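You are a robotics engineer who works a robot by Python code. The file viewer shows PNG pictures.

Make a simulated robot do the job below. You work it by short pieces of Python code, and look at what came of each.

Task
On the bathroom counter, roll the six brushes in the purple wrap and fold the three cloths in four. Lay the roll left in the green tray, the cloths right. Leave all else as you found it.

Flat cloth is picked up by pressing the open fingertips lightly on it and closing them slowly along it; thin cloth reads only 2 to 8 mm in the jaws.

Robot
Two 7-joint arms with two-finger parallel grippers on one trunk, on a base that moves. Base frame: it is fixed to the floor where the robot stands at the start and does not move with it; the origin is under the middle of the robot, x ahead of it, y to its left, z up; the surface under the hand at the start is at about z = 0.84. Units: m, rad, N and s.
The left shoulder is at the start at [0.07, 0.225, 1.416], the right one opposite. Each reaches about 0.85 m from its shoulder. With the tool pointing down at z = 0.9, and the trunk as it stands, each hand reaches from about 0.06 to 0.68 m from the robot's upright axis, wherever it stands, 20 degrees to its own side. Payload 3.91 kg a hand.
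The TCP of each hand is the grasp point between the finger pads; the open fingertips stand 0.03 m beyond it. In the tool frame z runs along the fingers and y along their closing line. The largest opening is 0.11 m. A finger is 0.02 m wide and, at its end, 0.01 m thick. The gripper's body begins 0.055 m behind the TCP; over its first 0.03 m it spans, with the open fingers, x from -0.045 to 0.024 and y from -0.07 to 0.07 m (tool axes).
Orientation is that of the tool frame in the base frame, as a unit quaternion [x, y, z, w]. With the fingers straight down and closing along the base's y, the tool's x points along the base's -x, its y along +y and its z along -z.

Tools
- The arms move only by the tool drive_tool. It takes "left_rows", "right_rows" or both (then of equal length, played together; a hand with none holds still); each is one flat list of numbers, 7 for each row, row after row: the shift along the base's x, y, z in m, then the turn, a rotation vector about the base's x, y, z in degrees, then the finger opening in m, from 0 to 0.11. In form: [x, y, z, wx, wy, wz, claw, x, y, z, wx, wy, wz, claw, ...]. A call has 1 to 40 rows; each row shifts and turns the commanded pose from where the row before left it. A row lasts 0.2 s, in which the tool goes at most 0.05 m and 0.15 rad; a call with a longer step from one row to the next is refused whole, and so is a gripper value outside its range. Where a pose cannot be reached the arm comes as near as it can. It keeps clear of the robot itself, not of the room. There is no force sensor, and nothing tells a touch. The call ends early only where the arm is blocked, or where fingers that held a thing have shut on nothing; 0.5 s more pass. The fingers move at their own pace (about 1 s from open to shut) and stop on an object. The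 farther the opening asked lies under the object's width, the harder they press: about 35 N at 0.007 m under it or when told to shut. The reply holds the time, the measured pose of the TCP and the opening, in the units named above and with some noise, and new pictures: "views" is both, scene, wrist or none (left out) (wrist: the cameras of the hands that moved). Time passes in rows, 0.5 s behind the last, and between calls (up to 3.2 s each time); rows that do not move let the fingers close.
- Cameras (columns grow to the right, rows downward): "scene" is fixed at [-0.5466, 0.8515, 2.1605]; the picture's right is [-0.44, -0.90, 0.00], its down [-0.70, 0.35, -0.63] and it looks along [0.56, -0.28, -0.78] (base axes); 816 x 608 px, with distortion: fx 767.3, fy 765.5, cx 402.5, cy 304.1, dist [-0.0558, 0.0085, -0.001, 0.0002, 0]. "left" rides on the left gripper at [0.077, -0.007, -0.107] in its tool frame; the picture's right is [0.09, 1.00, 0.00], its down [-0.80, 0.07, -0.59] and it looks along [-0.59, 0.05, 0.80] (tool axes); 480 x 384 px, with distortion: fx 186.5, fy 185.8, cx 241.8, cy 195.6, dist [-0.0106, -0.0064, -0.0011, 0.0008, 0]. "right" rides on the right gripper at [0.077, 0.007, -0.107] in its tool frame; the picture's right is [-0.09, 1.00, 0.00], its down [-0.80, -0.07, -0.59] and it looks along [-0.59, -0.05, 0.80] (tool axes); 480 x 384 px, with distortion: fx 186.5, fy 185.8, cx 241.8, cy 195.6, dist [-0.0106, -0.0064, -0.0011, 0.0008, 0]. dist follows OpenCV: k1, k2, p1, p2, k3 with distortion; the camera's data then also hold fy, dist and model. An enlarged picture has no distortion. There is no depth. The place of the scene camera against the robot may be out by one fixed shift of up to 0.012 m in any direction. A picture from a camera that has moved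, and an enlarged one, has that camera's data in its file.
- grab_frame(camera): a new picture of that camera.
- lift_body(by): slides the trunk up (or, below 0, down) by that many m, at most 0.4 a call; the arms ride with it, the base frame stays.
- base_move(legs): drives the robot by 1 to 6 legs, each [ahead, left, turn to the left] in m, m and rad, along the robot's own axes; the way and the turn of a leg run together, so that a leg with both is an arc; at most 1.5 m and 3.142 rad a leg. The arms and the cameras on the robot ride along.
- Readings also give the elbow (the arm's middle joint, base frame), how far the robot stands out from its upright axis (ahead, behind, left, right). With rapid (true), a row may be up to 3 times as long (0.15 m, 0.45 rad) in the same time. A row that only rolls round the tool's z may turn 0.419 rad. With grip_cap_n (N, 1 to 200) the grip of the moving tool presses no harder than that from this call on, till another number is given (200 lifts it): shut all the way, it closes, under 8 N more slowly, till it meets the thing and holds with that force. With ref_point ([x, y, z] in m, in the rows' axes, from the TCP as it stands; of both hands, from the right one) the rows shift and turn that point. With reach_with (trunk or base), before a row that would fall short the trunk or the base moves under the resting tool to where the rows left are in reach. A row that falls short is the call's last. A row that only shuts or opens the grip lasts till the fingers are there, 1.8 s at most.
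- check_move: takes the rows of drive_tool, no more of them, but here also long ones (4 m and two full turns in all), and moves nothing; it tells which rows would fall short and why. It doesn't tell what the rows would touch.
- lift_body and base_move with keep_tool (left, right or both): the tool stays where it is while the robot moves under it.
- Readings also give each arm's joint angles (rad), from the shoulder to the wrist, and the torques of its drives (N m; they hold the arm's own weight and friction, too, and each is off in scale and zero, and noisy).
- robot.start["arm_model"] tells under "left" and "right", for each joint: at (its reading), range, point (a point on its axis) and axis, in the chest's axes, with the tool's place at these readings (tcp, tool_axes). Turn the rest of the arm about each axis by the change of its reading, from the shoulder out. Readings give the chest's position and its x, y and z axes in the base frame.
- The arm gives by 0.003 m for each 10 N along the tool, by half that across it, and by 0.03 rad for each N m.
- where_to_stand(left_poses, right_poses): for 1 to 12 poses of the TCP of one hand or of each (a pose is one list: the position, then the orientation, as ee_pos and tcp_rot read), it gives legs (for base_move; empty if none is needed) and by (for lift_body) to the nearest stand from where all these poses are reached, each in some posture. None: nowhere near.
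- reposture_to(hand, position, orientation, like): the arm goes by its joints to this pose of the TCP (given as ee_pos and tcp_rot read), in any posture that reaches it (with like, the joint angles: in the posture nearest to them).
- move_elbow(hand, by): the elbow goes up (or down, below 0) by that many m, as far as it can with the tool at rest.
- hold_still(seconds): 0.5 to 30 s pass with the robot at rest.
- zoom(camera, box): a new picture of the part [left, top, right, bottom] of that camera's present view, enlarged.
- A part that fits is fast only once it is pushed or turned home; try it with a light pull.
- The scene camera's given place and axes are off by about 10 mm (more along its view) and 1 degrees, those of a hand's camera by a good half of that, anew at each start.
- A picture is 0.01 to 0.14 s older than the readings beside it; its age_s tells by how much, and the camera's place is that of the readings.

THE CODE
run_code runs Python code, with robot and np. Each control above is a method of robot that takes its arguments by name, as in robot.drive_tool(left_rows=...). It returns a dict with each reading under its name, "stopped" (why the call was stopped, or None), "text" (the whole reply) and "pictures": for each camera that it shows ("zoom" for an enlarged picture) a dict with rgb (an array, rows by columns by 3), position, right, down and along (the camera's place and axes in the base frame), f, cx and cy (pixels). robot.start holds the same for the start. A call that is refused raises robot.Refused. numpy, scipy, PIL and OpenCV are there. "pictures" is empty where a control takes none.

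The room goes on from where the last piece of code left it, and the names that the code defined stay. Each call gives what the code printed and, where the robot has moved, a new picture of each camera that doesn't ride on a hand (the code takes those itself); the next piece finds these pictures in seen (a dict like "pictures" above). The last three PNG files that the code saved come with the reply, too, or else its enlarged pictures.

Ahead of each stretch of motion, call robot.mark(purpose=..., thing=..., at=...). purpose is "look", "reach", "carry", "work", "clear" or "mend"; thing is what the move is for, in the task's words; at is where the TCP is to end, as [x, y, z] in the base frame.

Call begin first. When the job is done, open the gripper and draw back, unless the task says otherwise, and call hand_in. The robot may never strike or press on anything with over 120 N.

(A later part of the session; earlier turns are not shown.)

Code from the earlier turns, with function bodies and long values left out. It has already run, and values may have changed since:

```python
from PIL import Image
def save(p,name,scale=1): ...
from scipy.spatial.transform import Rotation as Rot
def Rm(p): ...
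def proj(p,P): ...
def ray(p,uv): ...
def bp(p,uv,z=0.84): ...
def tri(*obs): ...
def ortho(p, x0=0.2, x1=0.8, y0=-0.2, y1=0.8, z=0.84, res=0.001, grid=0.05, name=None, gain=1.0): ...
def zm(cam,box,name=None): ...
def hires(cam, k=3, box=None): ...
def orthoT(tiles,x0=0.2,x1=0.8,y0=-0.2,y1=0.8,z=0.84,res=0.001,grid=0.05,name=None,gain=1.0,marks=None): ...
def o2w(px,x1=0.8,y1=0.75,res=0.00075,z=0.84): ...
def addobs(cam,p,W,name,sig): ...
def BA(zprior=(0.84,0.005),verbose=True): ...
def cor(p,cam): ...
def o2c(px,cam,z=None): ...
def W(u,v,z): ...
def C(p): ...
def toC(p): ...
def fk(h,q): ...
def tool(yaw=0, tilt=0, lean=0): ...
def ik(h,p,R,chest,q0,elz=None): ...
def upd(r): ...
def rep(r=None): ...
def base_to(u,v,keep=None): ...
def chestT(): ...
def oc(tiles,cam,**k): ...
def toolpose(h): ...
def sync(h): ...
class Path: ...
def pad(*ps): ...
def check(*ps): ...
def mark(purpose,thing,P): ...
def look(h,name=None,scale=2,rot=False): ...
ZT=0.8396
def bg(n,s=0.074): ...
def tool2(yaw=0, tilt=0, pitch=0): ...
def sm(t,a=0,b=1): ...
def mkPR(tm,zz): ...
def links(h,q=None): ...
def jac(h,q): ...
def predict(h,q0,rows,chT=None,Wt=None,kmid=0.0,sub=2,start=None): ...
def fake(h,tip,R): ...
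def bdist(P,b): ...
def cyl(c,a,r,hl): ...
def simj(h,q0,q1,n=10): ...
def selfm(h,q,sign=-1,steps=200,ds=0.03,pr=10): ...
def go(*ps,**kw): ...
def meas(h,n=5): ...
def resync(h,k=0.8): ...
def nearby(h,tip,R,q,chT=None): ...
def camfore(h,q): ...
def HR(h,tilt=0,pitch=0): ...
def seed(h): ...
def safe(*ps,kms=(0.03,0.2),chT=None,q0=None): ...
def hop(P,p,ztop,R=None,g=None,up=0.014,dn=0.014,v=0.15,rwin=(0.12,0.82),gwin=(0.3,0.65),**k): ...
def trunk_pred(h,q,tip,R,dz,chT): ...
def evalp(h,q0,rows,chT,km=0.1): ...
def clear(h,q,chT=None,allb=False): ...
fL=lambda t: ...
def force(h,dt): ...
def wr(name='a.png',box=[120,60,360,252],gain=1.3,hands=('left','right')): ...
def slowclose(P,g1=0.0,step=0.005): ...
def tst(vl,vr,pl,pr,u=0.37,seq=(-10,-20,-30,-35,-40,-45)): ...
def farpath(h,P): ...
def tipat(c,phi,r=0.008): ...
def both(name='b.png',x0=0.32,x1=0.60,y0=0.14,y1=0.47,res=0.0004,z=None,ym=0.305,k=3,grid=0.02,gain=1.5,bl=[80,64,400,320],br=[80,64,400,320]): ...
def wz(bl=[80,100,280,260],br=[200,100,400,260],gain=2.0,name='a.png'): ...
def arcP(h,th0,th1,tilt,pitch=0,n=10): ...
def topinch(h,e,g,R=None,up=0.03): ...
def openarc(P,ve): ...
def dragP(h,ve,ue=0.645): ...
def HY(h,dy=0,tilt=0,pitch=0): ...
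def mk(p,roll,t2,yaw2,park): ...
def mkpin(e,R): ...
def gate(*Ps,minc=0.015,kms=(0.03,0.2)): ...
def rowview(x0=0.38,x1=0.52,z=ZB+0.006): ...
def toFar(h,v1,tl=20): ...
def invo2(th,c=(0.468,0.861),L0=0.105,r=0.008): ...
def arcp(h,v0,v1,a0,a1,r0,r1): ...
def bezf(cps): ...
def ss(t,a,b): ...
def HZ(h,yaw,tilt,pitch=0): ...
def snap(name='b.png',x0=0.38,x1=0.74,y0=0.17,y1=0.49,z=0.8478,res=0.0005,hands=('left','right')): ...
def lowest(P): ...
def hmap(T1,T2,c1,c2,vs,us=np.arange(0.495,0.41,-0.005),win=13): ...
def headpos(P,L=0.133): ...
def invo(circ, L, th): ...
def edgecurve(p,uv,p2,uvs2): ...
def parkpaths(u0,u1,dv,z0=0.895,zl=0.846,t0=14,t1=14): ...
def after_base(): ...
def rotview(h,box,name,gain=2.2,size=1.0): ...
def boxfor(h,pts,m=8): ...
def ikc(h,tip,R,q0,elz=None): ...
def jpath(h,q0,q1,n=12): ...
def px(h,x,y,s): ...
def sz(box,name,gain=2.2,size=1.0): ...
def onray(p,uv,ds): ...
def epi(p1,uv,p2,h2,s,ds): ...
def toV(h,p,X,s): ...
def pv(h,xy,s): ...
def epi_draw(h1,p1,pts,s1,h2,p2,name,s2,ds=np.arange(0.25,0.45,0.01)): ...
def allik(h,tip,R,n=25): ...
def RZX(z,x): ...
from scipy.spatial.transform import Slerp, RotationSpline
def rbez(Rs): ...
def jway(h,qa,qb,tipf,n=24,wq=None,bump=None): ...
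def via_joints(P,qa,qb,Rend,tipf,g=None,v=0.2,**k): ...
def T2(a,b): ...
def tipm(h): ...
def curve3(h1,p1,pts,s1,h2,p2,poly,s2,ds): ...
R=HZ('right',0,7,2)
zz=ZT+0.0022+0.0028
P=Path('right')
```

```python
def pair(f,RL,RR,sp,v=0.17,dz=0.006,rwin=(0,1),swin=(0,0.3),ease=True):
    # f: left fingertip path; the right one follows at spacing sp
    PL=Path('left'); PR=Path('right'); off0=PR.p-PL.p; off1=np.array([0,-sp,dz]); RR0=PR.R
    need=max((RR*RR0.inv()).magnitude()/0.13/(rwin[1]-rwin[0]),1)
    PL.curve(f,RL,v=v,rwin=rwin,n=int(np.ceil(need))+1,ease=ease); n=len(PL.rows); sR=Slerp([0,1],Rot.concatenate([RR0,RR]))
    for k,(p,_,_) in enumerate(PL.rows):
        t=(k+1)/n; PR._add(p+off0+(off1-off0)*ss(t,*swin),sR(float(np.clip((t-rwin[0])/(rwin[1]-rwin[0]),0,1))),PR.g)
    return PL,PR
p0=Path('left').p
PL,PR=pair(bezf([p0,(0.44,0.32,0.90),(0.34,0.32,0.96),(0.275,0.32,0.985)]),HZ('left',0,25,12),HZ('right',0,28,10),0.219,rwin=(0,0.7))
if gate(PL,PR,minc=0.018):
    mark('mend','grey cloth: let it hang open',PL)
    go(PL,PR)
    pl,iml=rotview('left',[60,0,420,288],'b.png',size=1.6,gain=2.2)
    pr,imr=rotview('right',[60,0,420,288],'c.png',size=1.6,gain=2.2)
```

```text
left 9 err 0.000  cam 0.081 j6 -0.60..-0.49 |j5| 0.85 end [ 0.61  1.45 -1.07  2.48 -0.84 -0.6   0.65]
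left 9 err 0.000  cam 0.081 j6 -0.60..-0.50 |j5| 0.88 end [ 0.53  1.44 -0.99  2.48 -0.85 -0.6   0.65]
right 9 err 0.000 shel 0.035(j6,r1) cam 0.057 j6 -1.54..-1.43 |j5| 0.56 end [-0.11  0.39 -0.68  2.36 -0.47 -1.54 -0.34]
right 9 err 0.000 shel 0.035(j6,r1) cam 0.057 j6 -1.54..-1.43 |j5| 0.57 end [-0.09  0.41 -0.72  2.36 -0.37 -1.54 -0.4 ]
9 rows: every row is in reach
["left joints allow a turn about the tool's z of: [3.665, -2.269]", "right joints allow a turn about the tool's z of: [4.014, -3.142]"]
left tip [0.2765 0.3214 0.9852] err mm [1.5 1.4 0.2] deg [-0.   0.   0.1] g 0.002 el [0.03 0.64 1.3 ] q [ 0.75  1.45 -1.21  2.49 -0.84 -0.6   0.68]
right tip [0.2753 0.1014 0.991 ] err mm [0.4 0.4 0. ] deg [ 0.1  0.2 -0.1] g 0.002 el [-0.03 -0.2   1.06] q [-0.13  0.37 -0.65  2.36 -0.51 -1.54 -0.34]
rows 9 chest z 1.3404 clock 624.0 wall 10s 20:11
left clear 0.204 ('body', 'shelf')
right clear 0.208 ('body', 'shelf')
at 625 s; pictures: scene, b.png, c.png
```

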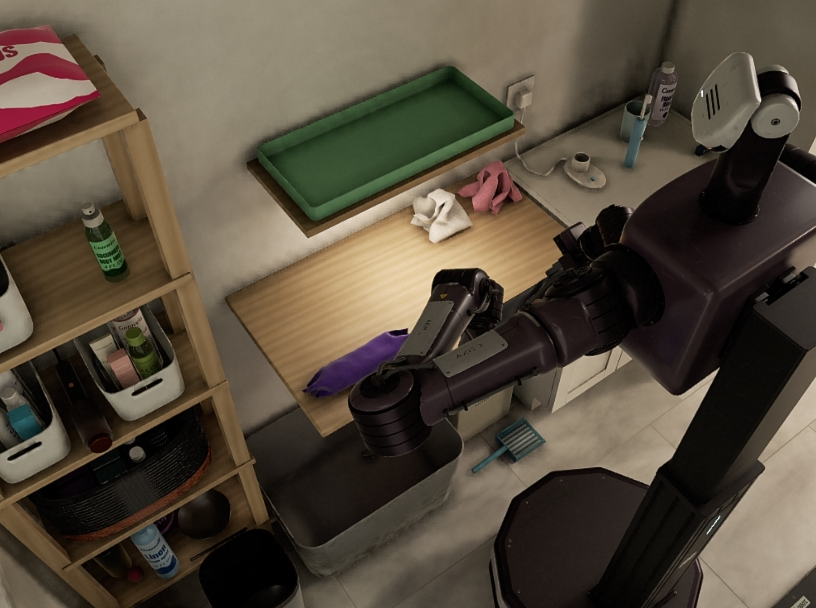

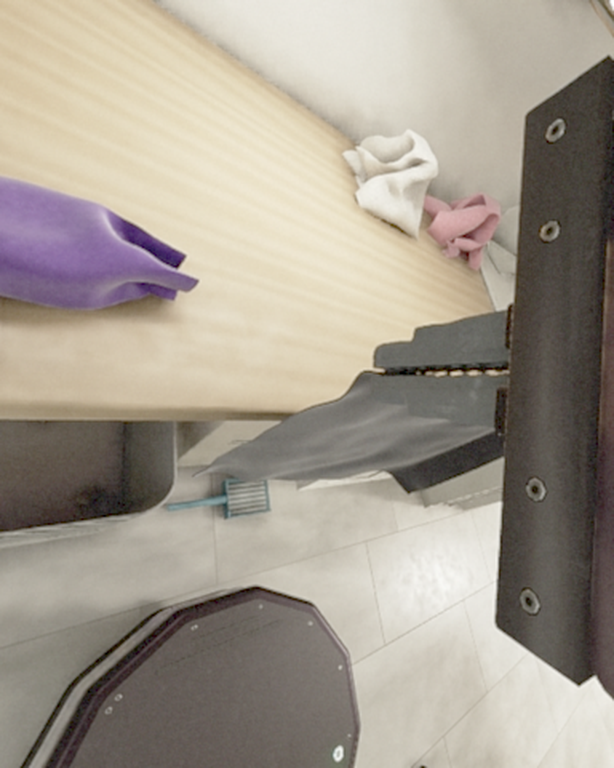

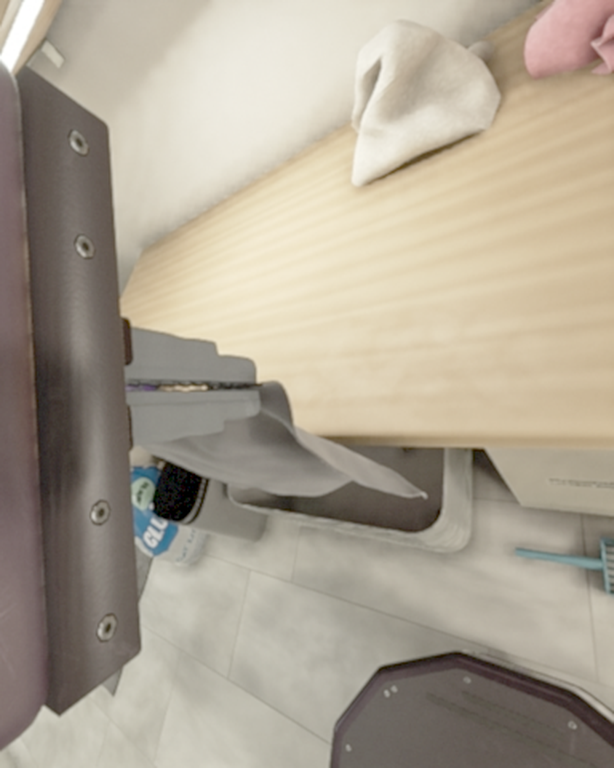

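```python
print(T2(('left',pl,(408,492),1.6),('right',pr,(425,497),1.6)))
pl,iml=rotview('left',[160,110,300,222],'b.png',size=1.8,gain=2.4)
pr,imr=rotview('right',[220,70,360,182],'c.png',size=1.8,gain=2.0)
```

```text
(array([0.26964268, 0.09680581, 0.76586078]), np.float64(19.7))
at 627 s; pictures: b.png, c.png
```

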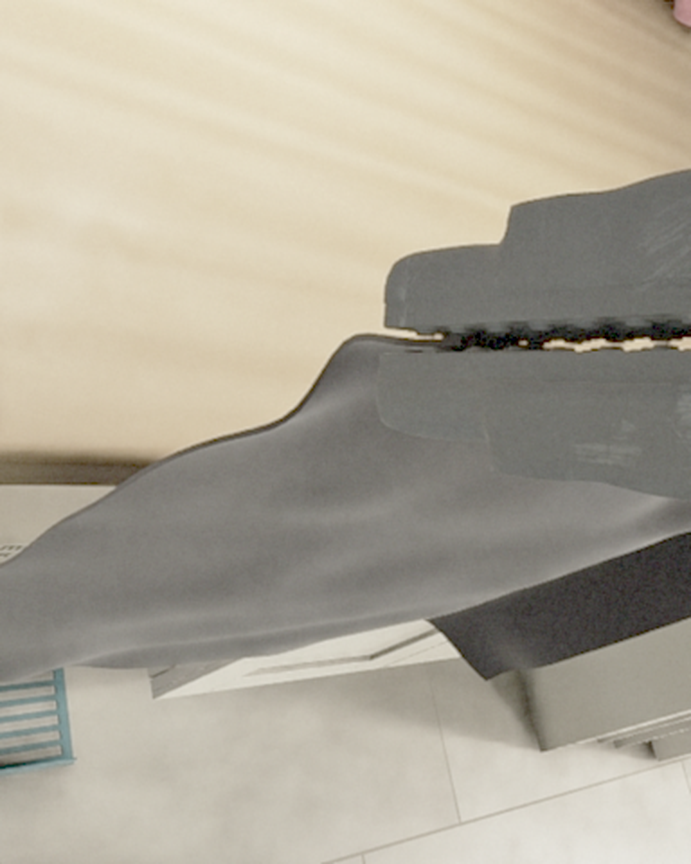

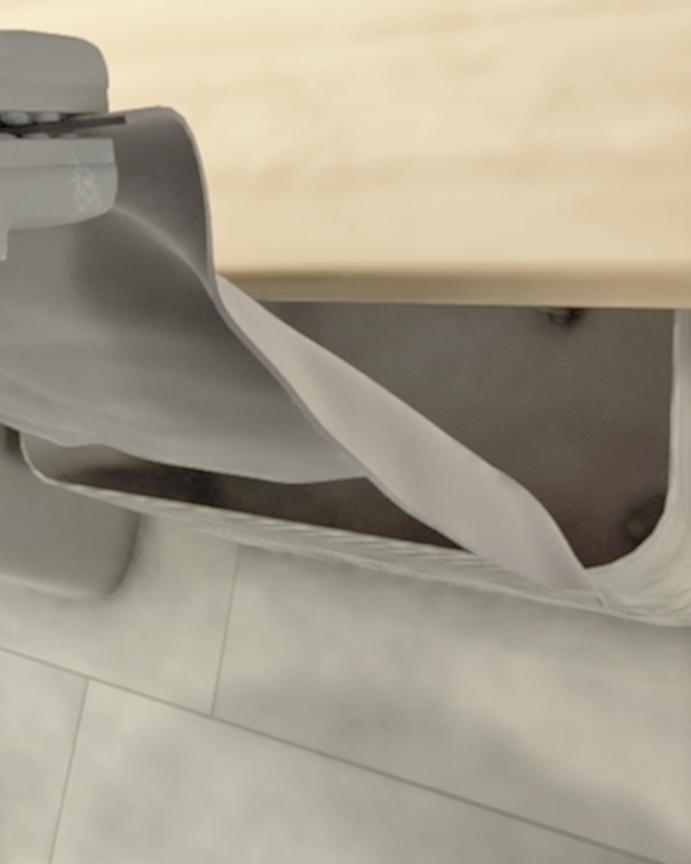

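```python
print(T2(('left',pl,(487,679),1.8),('right',pr,(603,602),1.8)))
print(T2(('left',pl,(430,620),1.8),('right',pr,(535,492),1.8)))
for xy in [(603,602),(535,492),(470,552),(365,472)]:
    print(xy,[np.round(x,3).tolist() for x in onray(pr,pv('right',xy,1.8),[0.2,0.25,0.3,0.33,0.36])])
print(C(pr['position']))
epi_draw('right',pr,[(603,602),(535,492),(470,552),(365,472)],1.8,'left',pl,'b.png',1.8,ds=np.arange(0.2,0.40,0.01))
```

```text
(array([0.25775659, 0.09828913, 0.76113935]), np.float64(2.8))
(array([0.28392156, 0.11732042, 0.75668637]), np.float64(2.2))
(603, 602) [[0.239, 0.055, 0.907], [0.245, 0.069, 0.859], [0.252, 0.083, 0.811], [0.256, 0.092, 0.783], [0.26, 0.1, 0.754]]
(535, 492) [[0.252, 0.064, 0.911], [0.262, 0.08, 0.865], [0.272, 0.096, 0.819], [0.278, 0.105, 0.791], [0.284, 0.115, 0.763]]
(470, 552) [[0.241, 0.072, 0.913], [0.249, 0.09, 0.866], [0.256, 0.108, 0.82], [0.26, 0.119, 0.793], [0.265, 0.13, 0.765]]
(365, 472) [[0.25, 0.085, 0.92], [0.259, 0.107, 0.876], [0.268, 0.129, 0.832], [0.274, 0.142, 0.805], [0.28, 0.154, 0.779]]
[ 0.21195485 -0.00072886  1.0966247 ]
at 627 s; pictures: b.png
```

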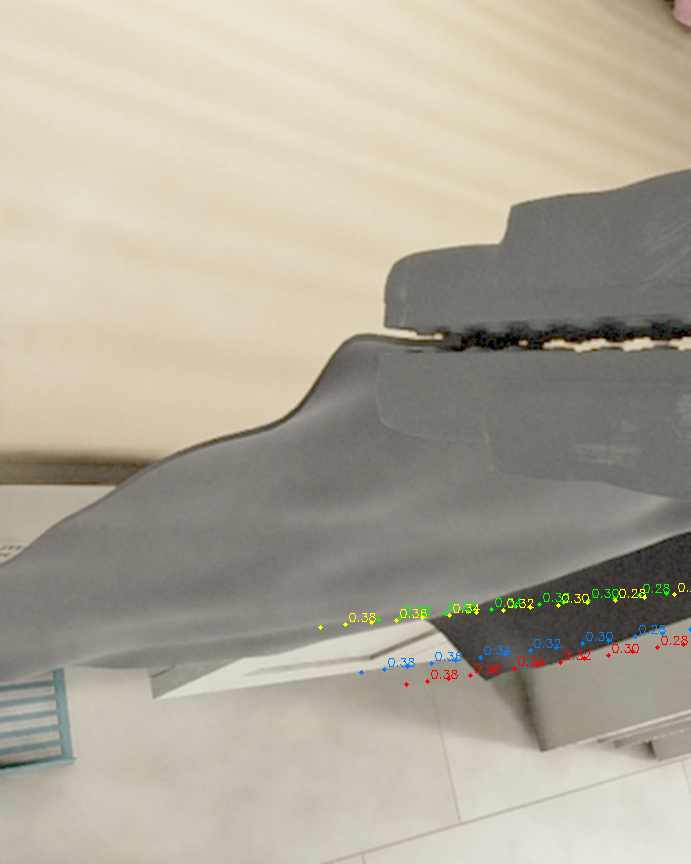

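```python
p0=Path('left').p
PL,PR=pair(bezf([p0,(0.29,0.322,0.91),(0.40,0.322,0.875),(0.515,0.322,0.858)]),HZ('left',0,25,8),HZ('right',0,28,6),0.219,v=0.15)
if gate(PL,PR,minc=0.018):
    mark('work','grey cloth: lay it out flat',PL)
    go(PL,PR)
    def both2(name,x0=0.27,x1=0.56,y0=0.05,y1=0.37,z=ZT+0.002,res=0.0004,gain=1.8,k=2):
        a=oc(hires('left',k),'left',x0=x0,x1=x1,y0=y0,y1=y1,z=z,res=res,grid=0.02,gain=gain)
        b=oc(hires('right',k),'right',x0=x0,x1=x1,y0=y0,y1=y1,z=z,res=res,grid=0.02,gain=gain)
        Image.fromarray(np.hstack([a,b])).save(name)
    both2('b.png')
```

```text
left 11 err 0.000 shel 0.053(j5,r11) cam 0.081 j6 -0.64..-0.48 |j5| 0.79 end [ 0.85  0.75 -1.22  1.39 -0.78 -0.48  0.21]
left 11 err 0.000 shel 0.056(fore,r11) cam 0.081 j6 -0.65..-0.54 |j5| 0.81 end [ 0.74  0.72 -1.04  1.38 -0.81 -0.54  0.12]
right 11 err 0.000  cam 0.060 j6 -1.51..-1.07 |j5| 0.50 end [ 0.49  0.19 -0.74  1.32 -0.47 -1.07 -0.39]
right 11 err 0.000  cam 0.059 j6 -1.51..-1.07 |j5| 0.48 end [ 0.5   0.2  -0.75  1.32 -0.48 -1.07 -0.38]
11 rows: every row is in reach
["left joints allow a turn about the tool's z of: [4.014, -4.712]", "right joints allow a turn about the tool's z of: [1.92, -4.363]"]
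left tip [0.5155 0.3219 0.8575] err mm [ 0.5 -0.1 -0.5] deg [0.1 0.  0. ] g 0.002 el [0.17 0.54 1.2 ] q [ 0.88  0.76 -1.26  1.42 -0.77 -0.48  0.25]
right tip [0.515  0.1033 0.8643] err mm [0.  0.2 0.3] deg [ 0.1 -0.1  0.1] g 0.002 el [ 0.14 -0.15  1.08] q [ 0.48  0.21 -0.74  1.35 -0.48 -1.08 -0.38]
rows 11 chest z 1.34 clock 630.1 wall 15s 20:13
left clear 0.051 ('j5', 'shelf')
right clear 0.065 ('j6', 'shelf')
at 630 s; pictures: scene, b.png
```

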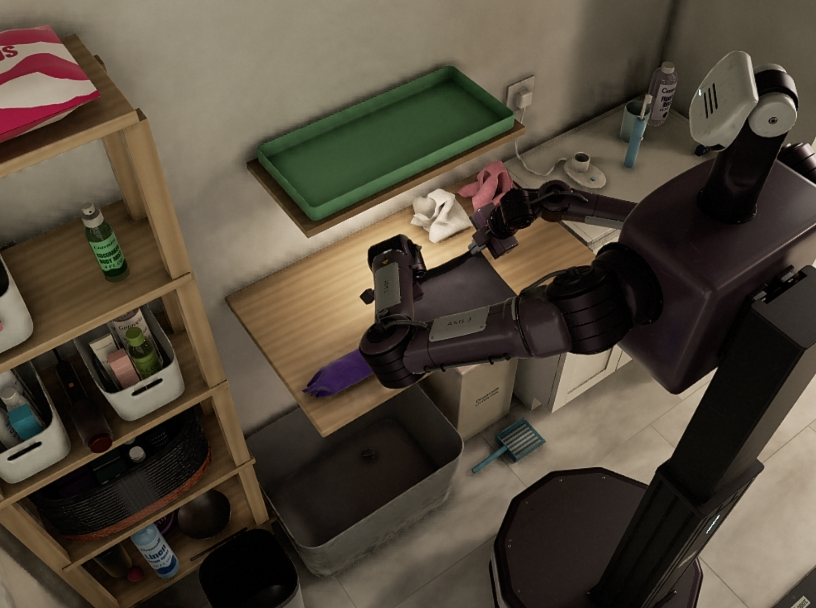

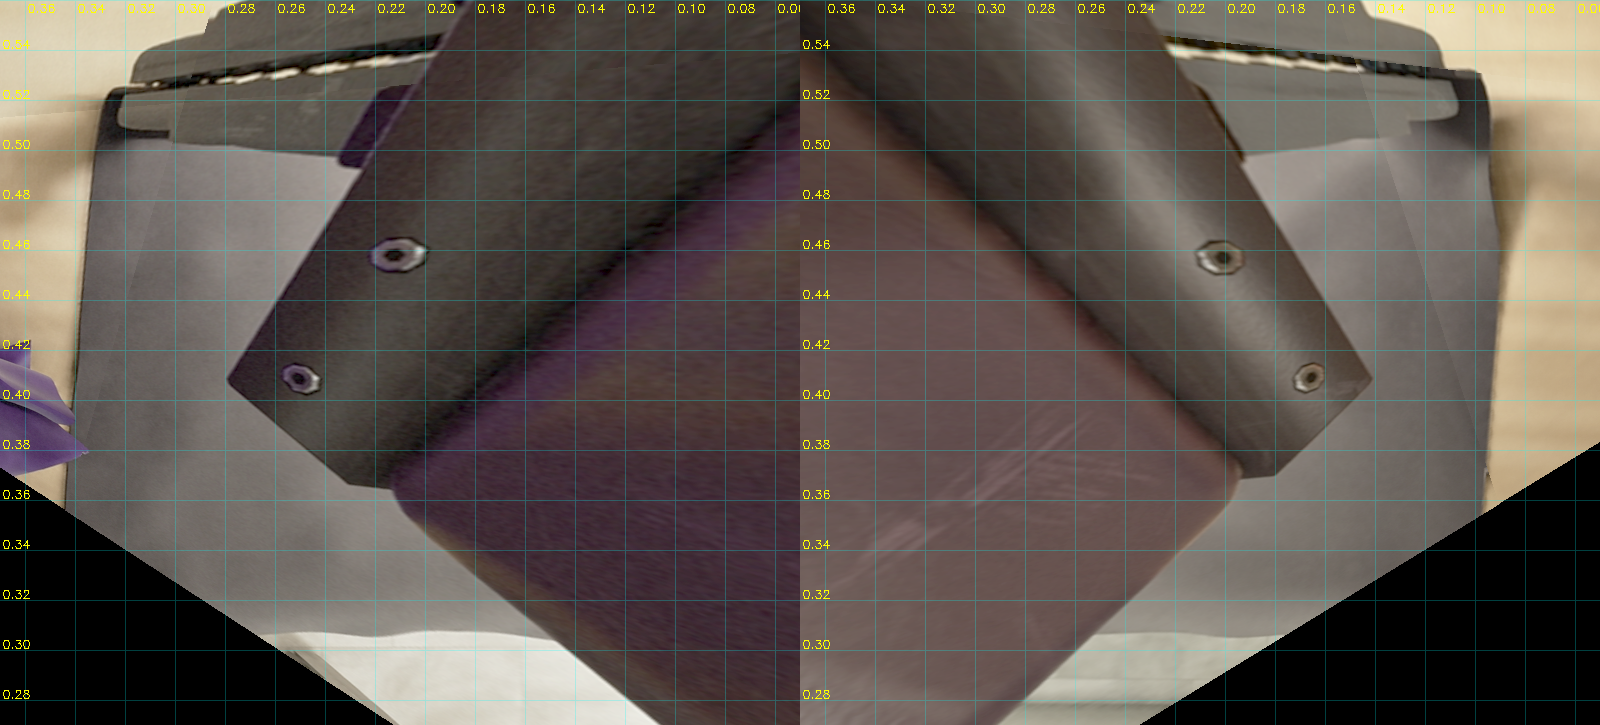

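```python
pl,iml=rotview('left',[0,60,200,220],'b.png',size=1.8,gain=2.0)
pr,imr=rotview('right',[280,60,480,220],'c.png',size=1.8,gain=2.0)
ps2=sz([410,280,540,377],'a.png',2.6,1.2)
```

```text
at 630 s; pictures: b.png, c.png, a.png
```

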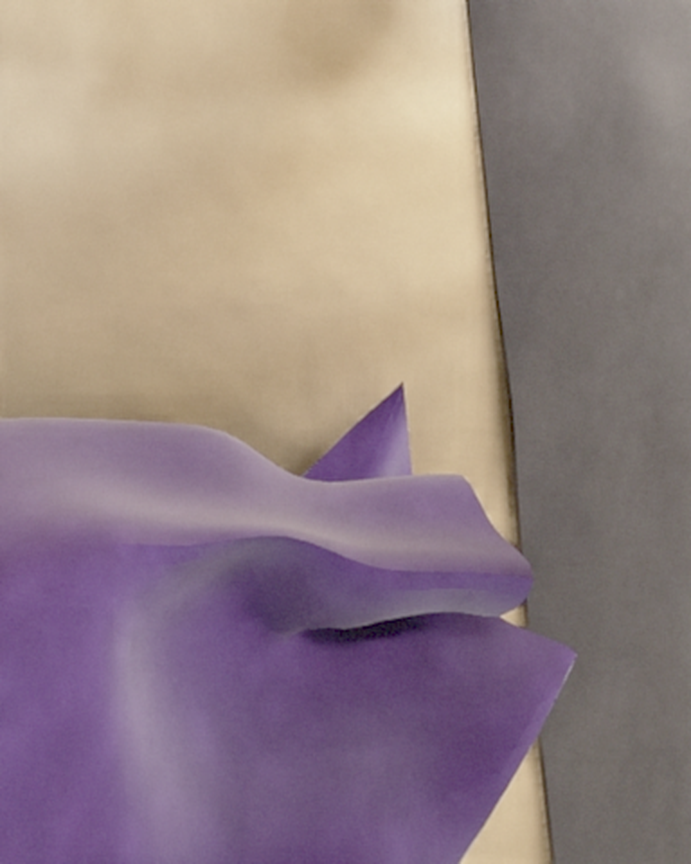

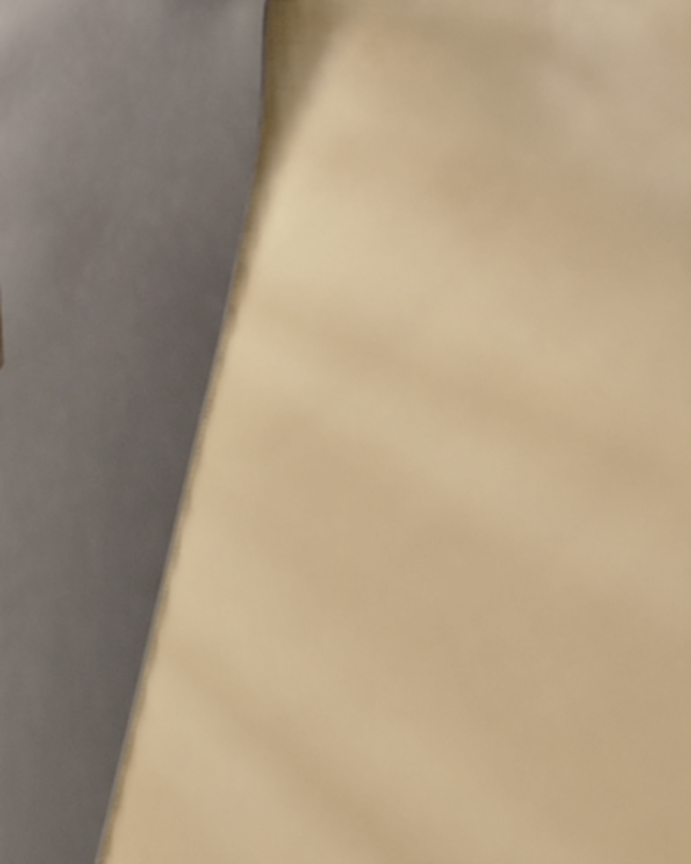

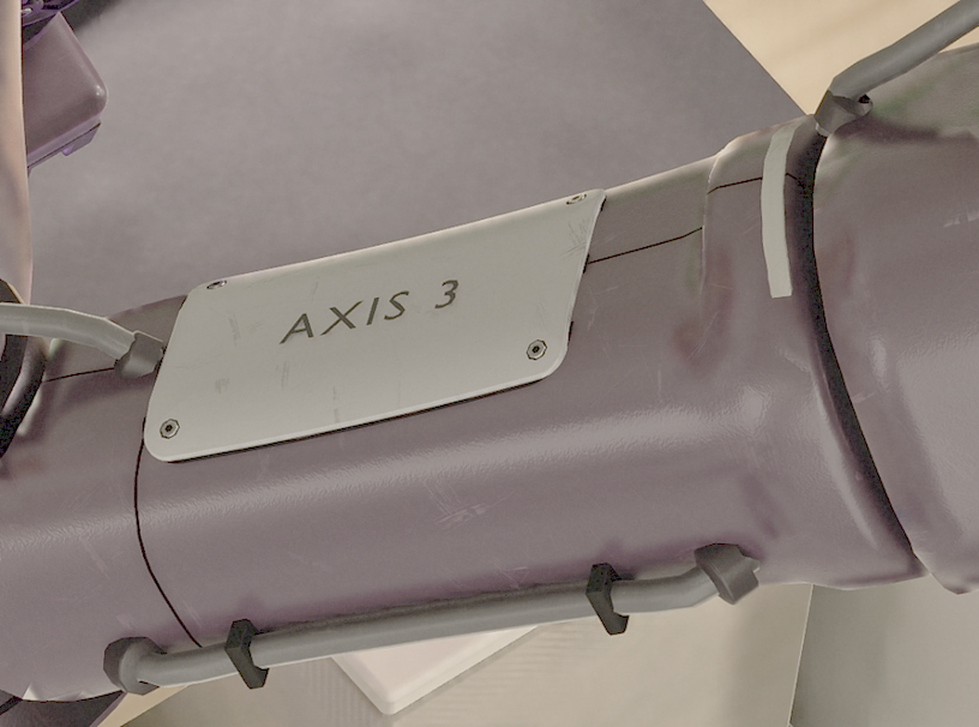

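```python
p0=Path('left').p
PL,PR=pair(bezf([p0,(0.495,0.322,0.935),(0.38,0.323,0.945),(0.328,0.324,0.872)]),HZ('left',0,58,6),HZ('right',0,58,5),0.219,v=0.15,rwin=(0.2,1))
if gate(PL,PR,minc=0.018):
    mark('work','grey cloth: first fold',PL)
    go(PL,PR)
    both2('b.png',x0=0.26,x1=0.46)
    pl,iml=rotview('left',[120,80,360,272],'a.png',size=1.6,gain=2.0)
    pr,imr=rotview('right',[120,80,360,272],'c.png',size=1.6,gain=2.0)
```

```text
left 10 err 0.000 shel 0.047(j5,r1) cam 0.081 j6 -0.78..-0.48 |j5| 0.95 end [ 0.32  1.06 -1.65  1.98  0.95 -0.55 -0.68]
left 10 err 0.000 shel 0.048(j5,r1) cam 0.081 j6 -0.78..-0.49 |j5| 0.88 end [ 0.11  1.05 -1.4   1.99  0.88 -0.51 -0.74]
right 10 err 0.046 shel 0.060(j6,r1) cam 0.058 j6 -1.53..-1.11 |j5| 0.93 end [ 1.3   0.09 -2.57  1.87  0.78 -1.53  0.3 ]
right 10 err 0.008 shel 0.060(j6,r1) cam 0.063 j6 -1.42..-1.11 |j5| 1.44 end [ 1.06  0.14 -2.57  1.71  1.44 -1.4  -0.45]
10 rows: every row is in reach
["left joints allow a turn about the tool's z of: [2.443, -3.84]", "right joints allow a turn about the tool's z of: [3.142, -2.094]"]
left tip [0.3282 0.3241 0.8722] err mm [0.2 0.2 0.2] deg [ 0.1 -0.  -0.3] g 0.002 el [0.05 0.6  1.18] q [ 0.38  1.05 -1.72  1.98  0.98 -0.57 -0.68]
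right tip [0.3277 0.1053 0.8787] err mm [-0.3  0.3  0.7] deg [ 0.  -0.1 -0. ] g 0.002 el [-0.04 -0.19  1.05] q [-0.13  0.35 -1.17  1.82  1.02 -0.51 -1.38]
rows 10 chest z 1.3401 clock 633.8 wall 17s 20:14
left clear 0.096 ('body', 'counter')
right clear 0.099 ('body', 'counter')
at 634 s; pictures: scene, b.png, a.png, c.png
```

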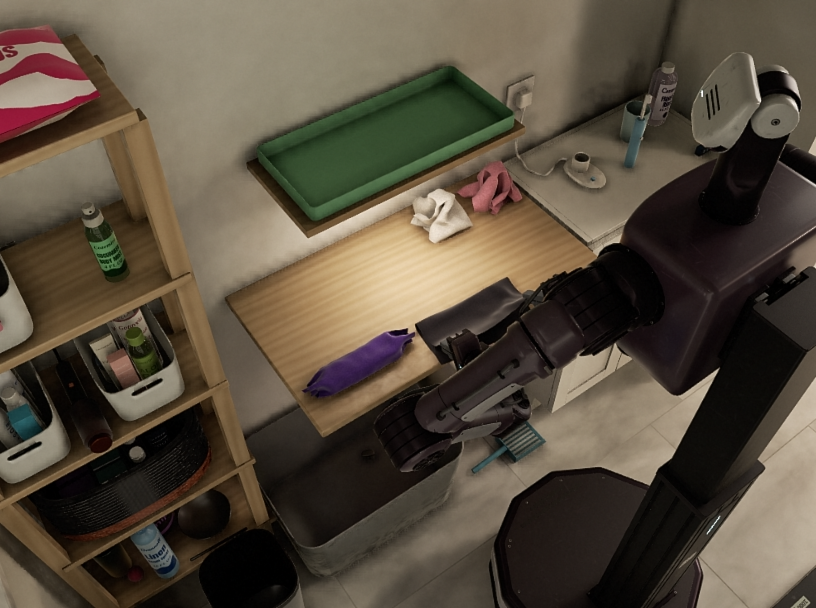

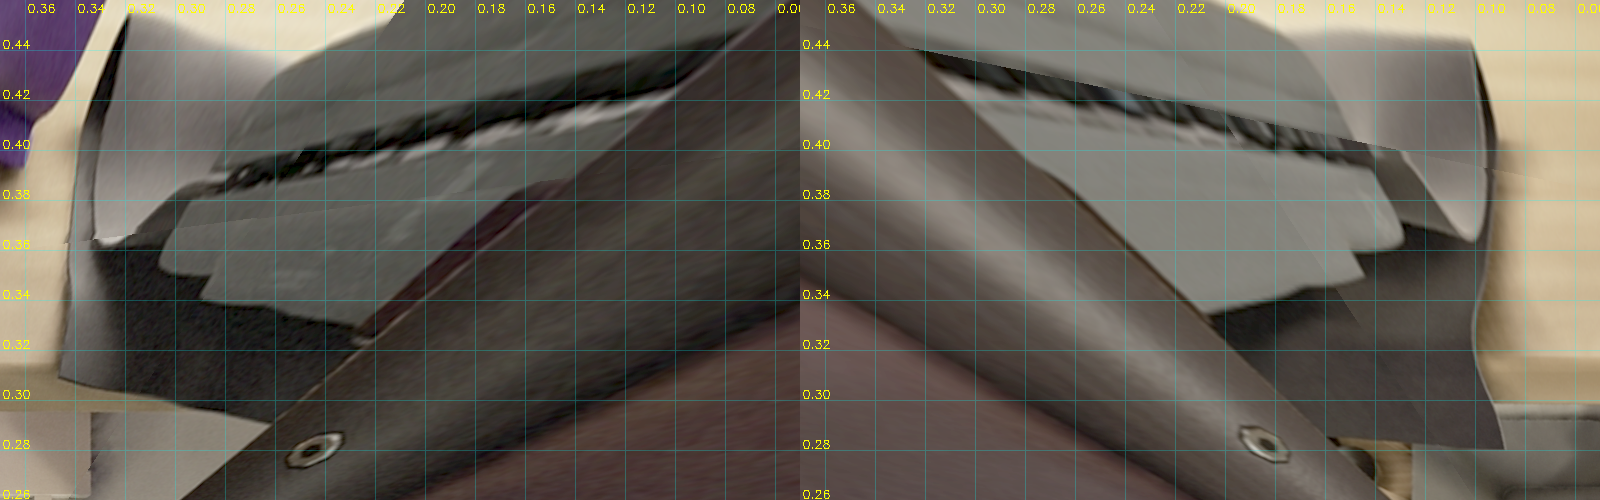

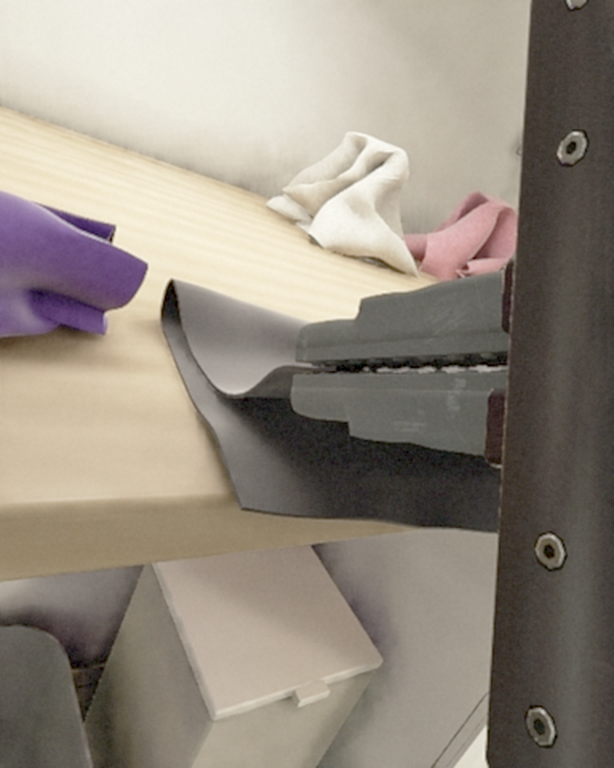

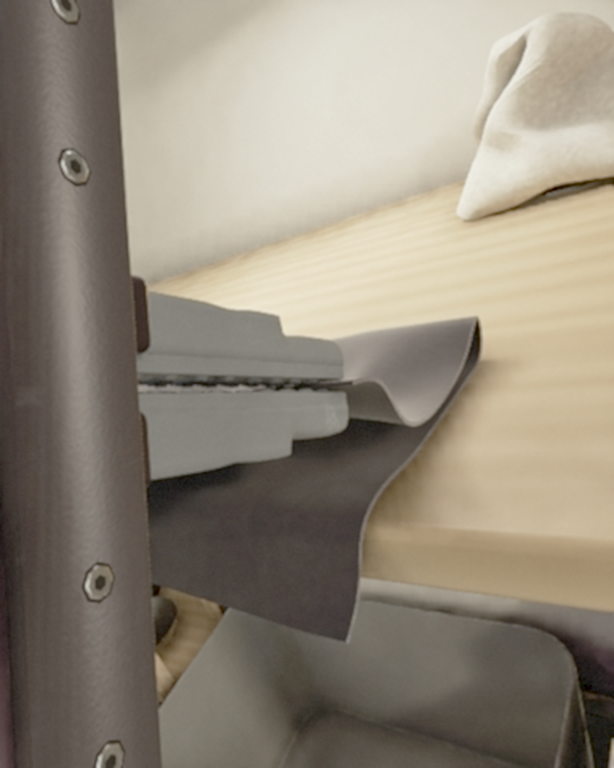

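```python
print(C(pr['position']),C(pl['position']))
for z in (0.8415,0.835,0.83,0.825,0.82):
    print(z,'R',np.round(C(bp(pr,pv('right',(347,640),1.6),z)),4),'L',np.round(C(bp(pl,pv('left',(242,509),1.6),z)),4))
for xy in [(362,540),(380,490),(430,430),(480,355)]: print('R edge',np.round(C(bp(pr,pv('right',xy,1.6),0.842)),4))
for xy in [(230,480),(210,430),(185,385),(163,320)]: print('L edge',np.round(C(bp(pl,pv('left',xy,1.6),0.842)),4))
print('counter edge',C(bp(pr,pv('right',(500,535),1.6),ZT)),C(bp(pl,pv('left',(100,502),1.6),ZT)))
ps2=sz([400,265,540,369],'a.png',2.8,1.3)
pl,iml=rotview('left',[170,130,290,226],'b.png',size=1.8,gain=2.6)
pr,imr=rotview('right',[190,120,310,216],'c.png',size=1.8,gain=2.4)
```

```text
[0.2125536  0.01465559 0.94237236] [0.21477241 0.42264116 0.93269441]
0.8415 R [0.2808 0.0882 0.8415] L [0.309  0.3466 0.8415]
0.835 R [0.2852 0.0929 0.835 ] L [0.3157 0.3411 0.835 ]
0.83 R [0.2886 0.0966 0.83  ] L [0.3209 0.337  0.83  ]
0.825 R [0.2919 0.1002 0.825 ] L [0.326  0.3328 0.825 ]
0.82 R [0.2953 0.1039 0.82  ] L [0.3312 0.3286 0.82  ]
R edge [0.3105 0.0974 0.842 ]
R edge [0.3307 0.1004 0.842 ]
R edge [0.3603 0.0949 0.842 ]
R edge [0.4072 0.0911 0.842 ]
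L edge [0.3193 0.3458 0.842 ]
L edge [0.341  0.3431 0.842 ]
L edge [0.3646 0.3426 0.842 ]
L edge [0.4097 0.336  0.842 ]
counter edge [0.31828801 0.06456933 0.8396    ] [0.31618023 0.37795155 0.8396    ]
at 634 s; pictures: a.png, b.png, c.png
```

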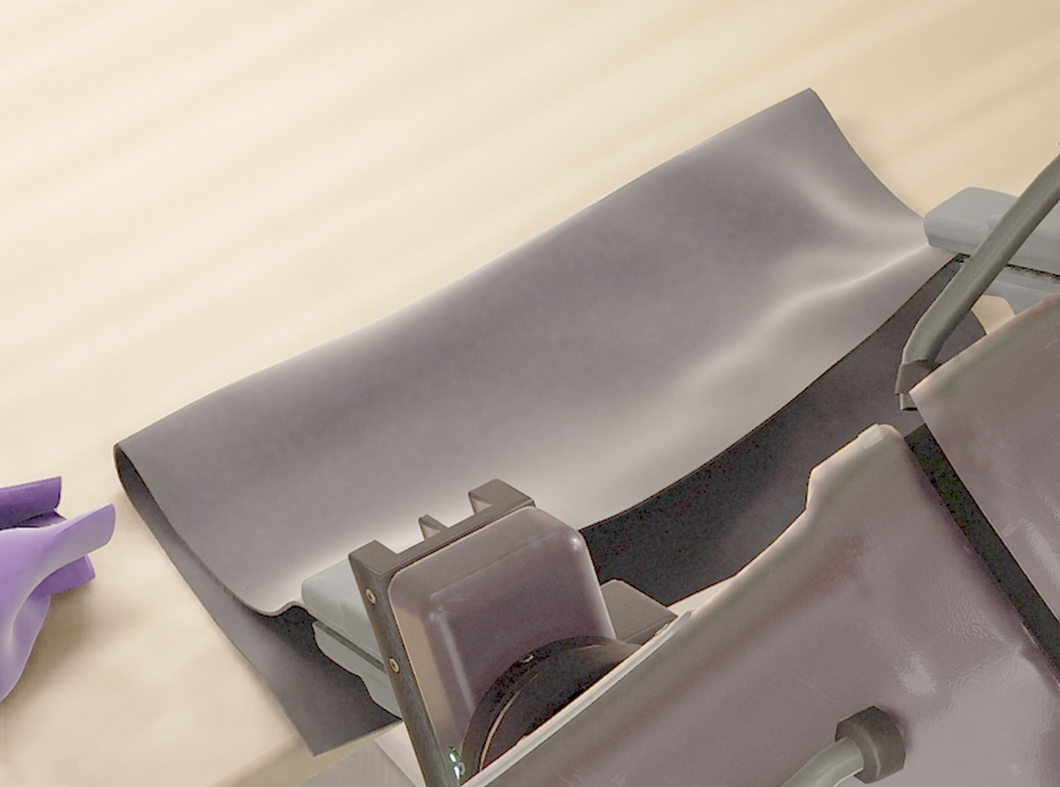

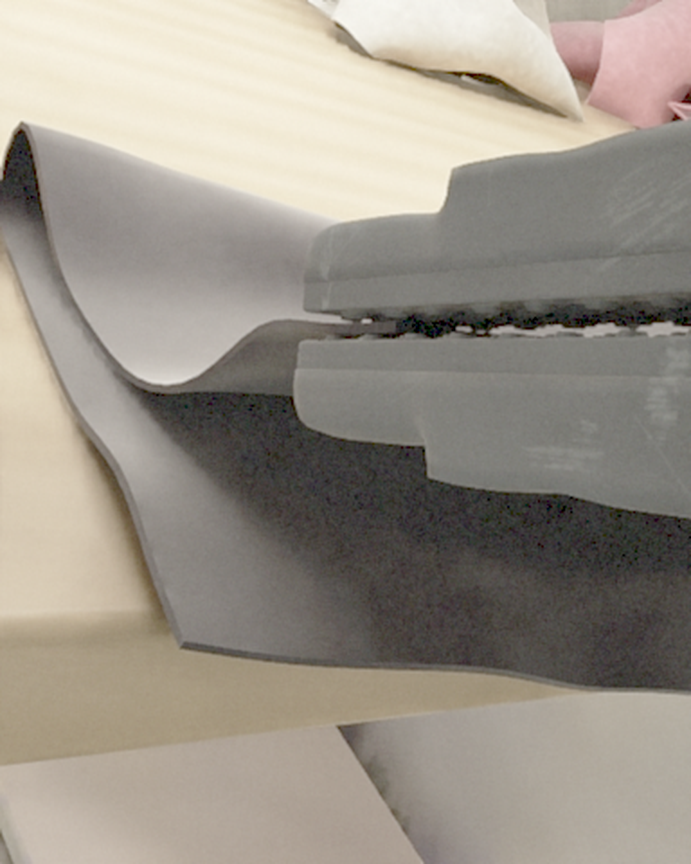

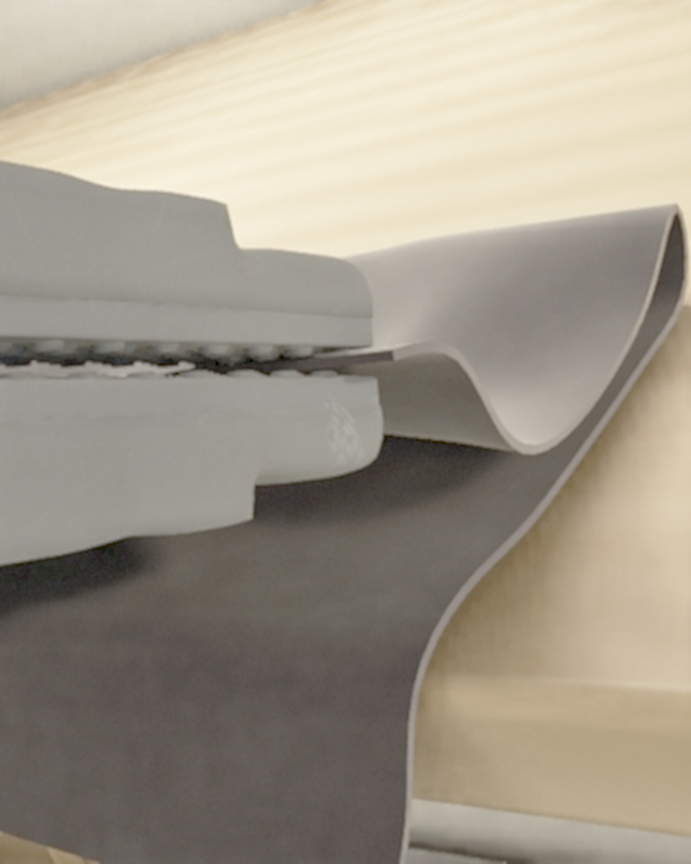

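```python
PL=Path('left'); PR=Path('right')
PL.line((0.322,0.334,0.857),HZ('left',-4,64,5),v=0.06,n=4); PR.line((0.298,0.112,0.857),HZ('right',-4,64,3),v=0.06,n=4)
print(lowest(PL),lowest(PR))
if gate(PL,PR,minc=0.018):
    mark('work','grey cloth: first fold',PL)
    go(PL,PR)
    ps2=sz([400,265,540,369],'a.png',2.8,1.3)
    pl,iml=rotview('left',[150,110,310,238],'b.png',size=1.8,gain=2.6)
    pr,imr=rotview('right',[170,110,330,238],'c.png',size=1.8,gain=2.4)
```

```text
[21, 16, 11, 8] [27, 22, 16, 11, 8]
left 4 err 0.000  cam 0.081 j6 -0.53..-0.38 |j5| 1.05 end [ 0.3   1.02 -1.72  1.85  1.05 -0.38 -0.67]
left 4 err 0.000  cam 0.081 j6 -0.52..-0.33 |j5| 0.98 end [ 0.14  1.03 -1.52  1.86  0.98 -0.33 -0.72]
right 5 err 0.000  cam 0.081 j6 -0.49..-0.29 |j5| 1.18 end [-0.18  0.22 -1.22  1.62  1.18 -0.29 -1.36]
right 5 err 0.000  cam 0.081 j6 -0.48..-0.26 |j5| 1.15 end [-0.22  0.2  -1.18  1.63  1.15 -0.26 -1.39]
5 rows: every row is in reach
["left joints allow a turn about the tool's z of: [2.443, -3.84]", "right joints allow a turn about the tool's z of: [3.316, -1.745]"]
left tip [0.3221 0.3343 0.8569] err mm [ 0.1  0.1 -0.1] deg [0.1 0.  0.2] g 0.002 el [0.05 0.59 1.18] q [ 0.35  1.01 -1.78  1.85  1.09 -0.4  -0.68]
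right tip [0.2981 0.1123 0.8571] err mm [0.  0.3 0.1] deg [-0.  -0.2  0. ] g 0.002 el [-0.06 -0.15  1.05] q [-0.18  0.23 -1.23  1.62  1.19 -0.28 -1.36]
rows 5 chest z 1.3406 clock 635.3 wall 6s 20:15
left clear 0.086 ('body', 'counter')
right clear 0.110 ('body', 'counter')
at 635 s; pictures: scene, a.png, b.png, c.png
```

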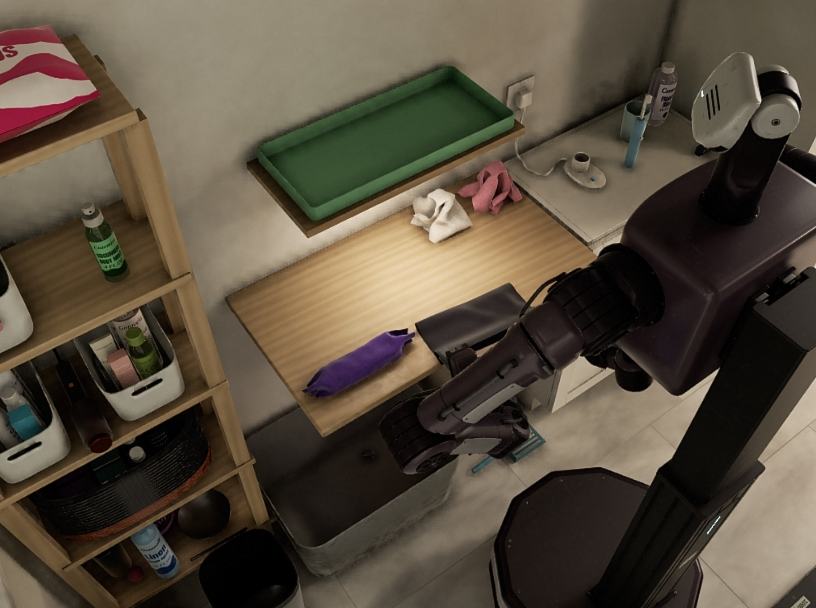

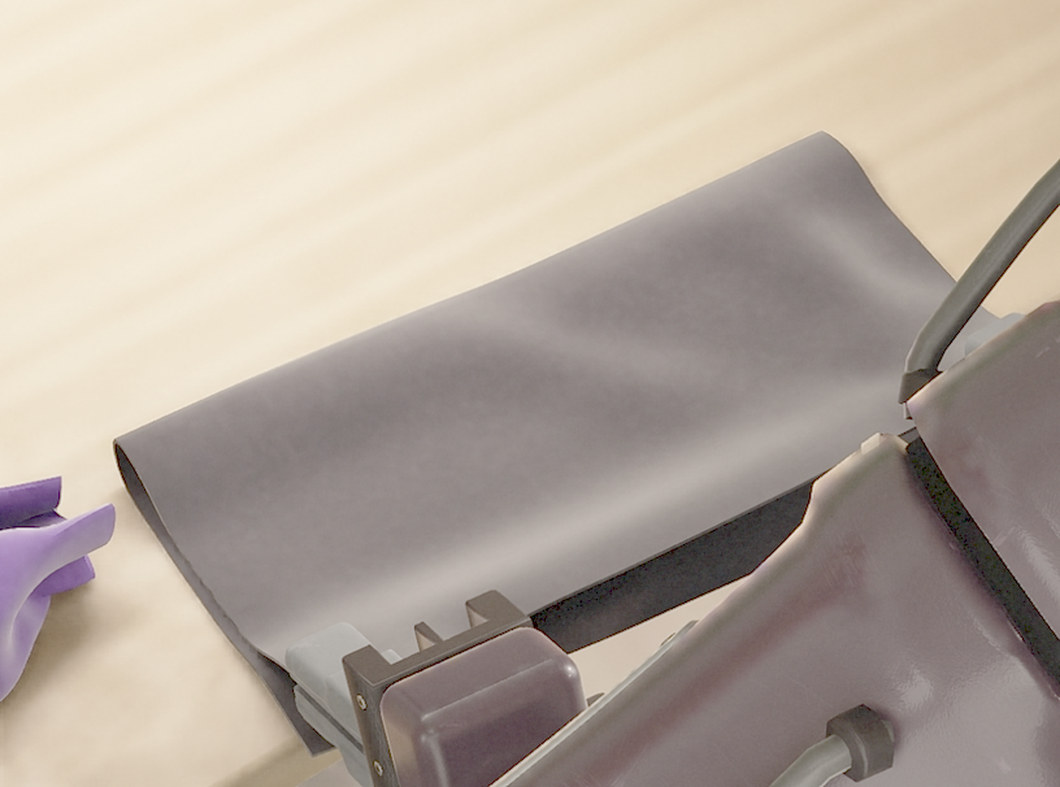

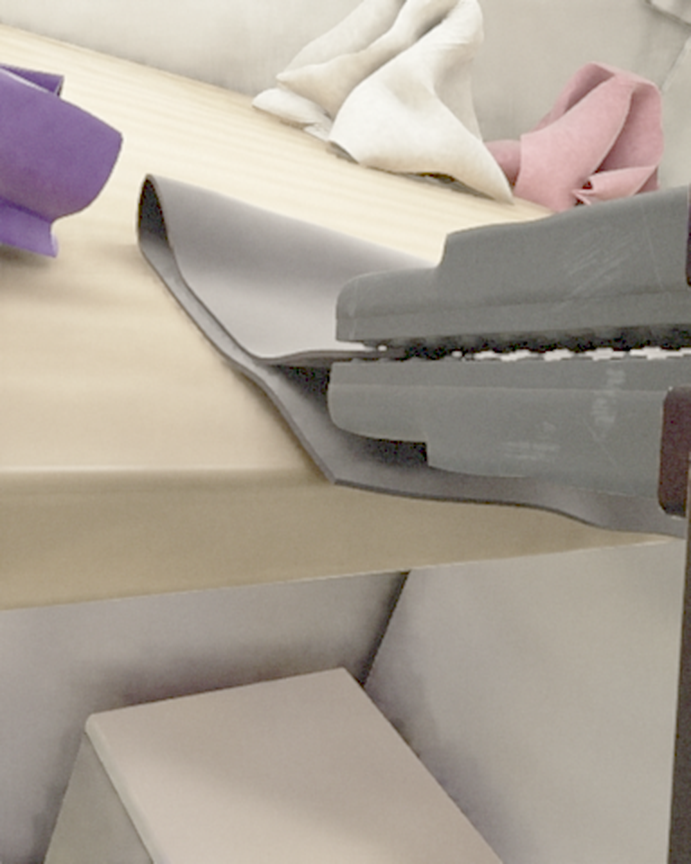

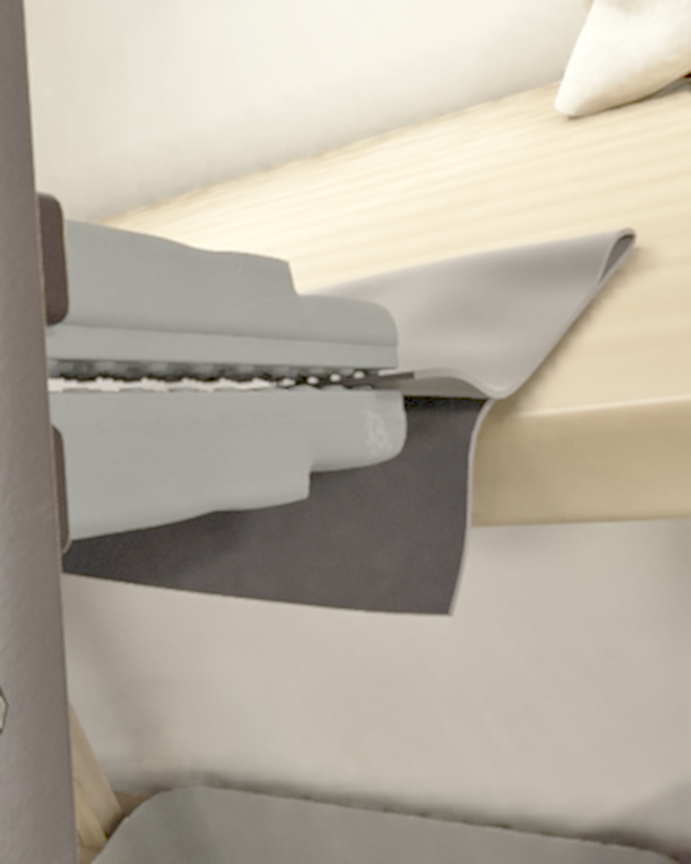

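```python
for z in (0.835,0.83,0.825,0.82,0.815): print(z,np.round(C(bp(pr,pv('right',(452,613),1.8),z)),4))
print(np.round(C(bp(pr,pv('right',(495,399),1.8),0.843)),4))
PL=Path('left'); PR=Path('right')
for P in (PL,PR):
    P._add(P.p+[0,0,0.001],P.R,0.012); P.hold(2); P.by([-0.04,0,0.004],v=0.08)
if gate(PL,PR,minc=0.018):
    mark('clear','grey cloth: first fold',PL)
    go(PL,PR,grip_cap_n=200)
    ps2=sz([400,265,540,369],'a.png',2.8,1.3)
    pl,iml=rotview('left',[130,60,350,236],'b.png',size=1.8,gain=2.4)
    pr,imr=rotview('right',[130,60,350,236],'c.png',size=1.8,gain=2.4)
```

```text
0.835 [0.2702 0.0918 0.835 ]
0.83 [0.277  0.0955 0.83  ]
0.825 [0.2838 0.0993 0.825 ]
0.82 [0.2905 0.1031 0.82  ]
0.815 [0.2973 0.1069 0.815 ]
[0.3196 0.0982 0.843 ]
left 7 err 0.000  cam 0.081 j6 -0.39..-0.34 |j5| 1.15 end [ 0.23  1.04 -1.75  1.9   1.15 -0.34 -0.75]
left 7 err 0.000  cam 0.081 j6 -0.38..-0.26 |j5| 1.04 end [-0.04  1.04 -1.42  1.92  1.03 -0.26 -0.81]
right 7 err 0.000  cam 0.081 j6 -0.29..-0.22 |j5| 1.24 end [-0.26  0.23 -1.26  1.66  1.24 -0.22 -1.4 ]
right 7 err 0.000  cam 0.081 j6 -0.28..-0.16 |j5| 1.17 end [-0.33  0.21 -1.17  1.68  1.17 -0.16 -1.43]
7 rows: every row is in reach
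["left joints allow a turn about the tool's z of: [2.269, -3.84]", "right joints allow a turn about the tool's z of: [3.84, -1.571]"]
left tip [0.2823 0.3338 0.8615] err mm [ 0.3 -0.3 -0.5] deg [0.1 0.1 0.2] g 0.0121 el [0.03 0.6  1.17] q [ 0.28  1.03 -1.82  1.91  1.19 -0.36 -0.75]
right tip [0.2579 0.1125 0.8625] err mm [-0.1  0.5  0.5] deg [-0.1 -0.   0.1] g 0.0119 el [-0.09 -0.15  1.06] q [-0.3   0.23 -1.23  1.68  1.22 -0.19 -1.41]
rows 7 chest z 1.3399 clock 637.1 wall 9s 20:16
left clear 0.122 ('body', 'counter')
right clear 0.148 ('body', 'counter')
at 637 s; pictures: scene, a.png, b.png, c.png
```

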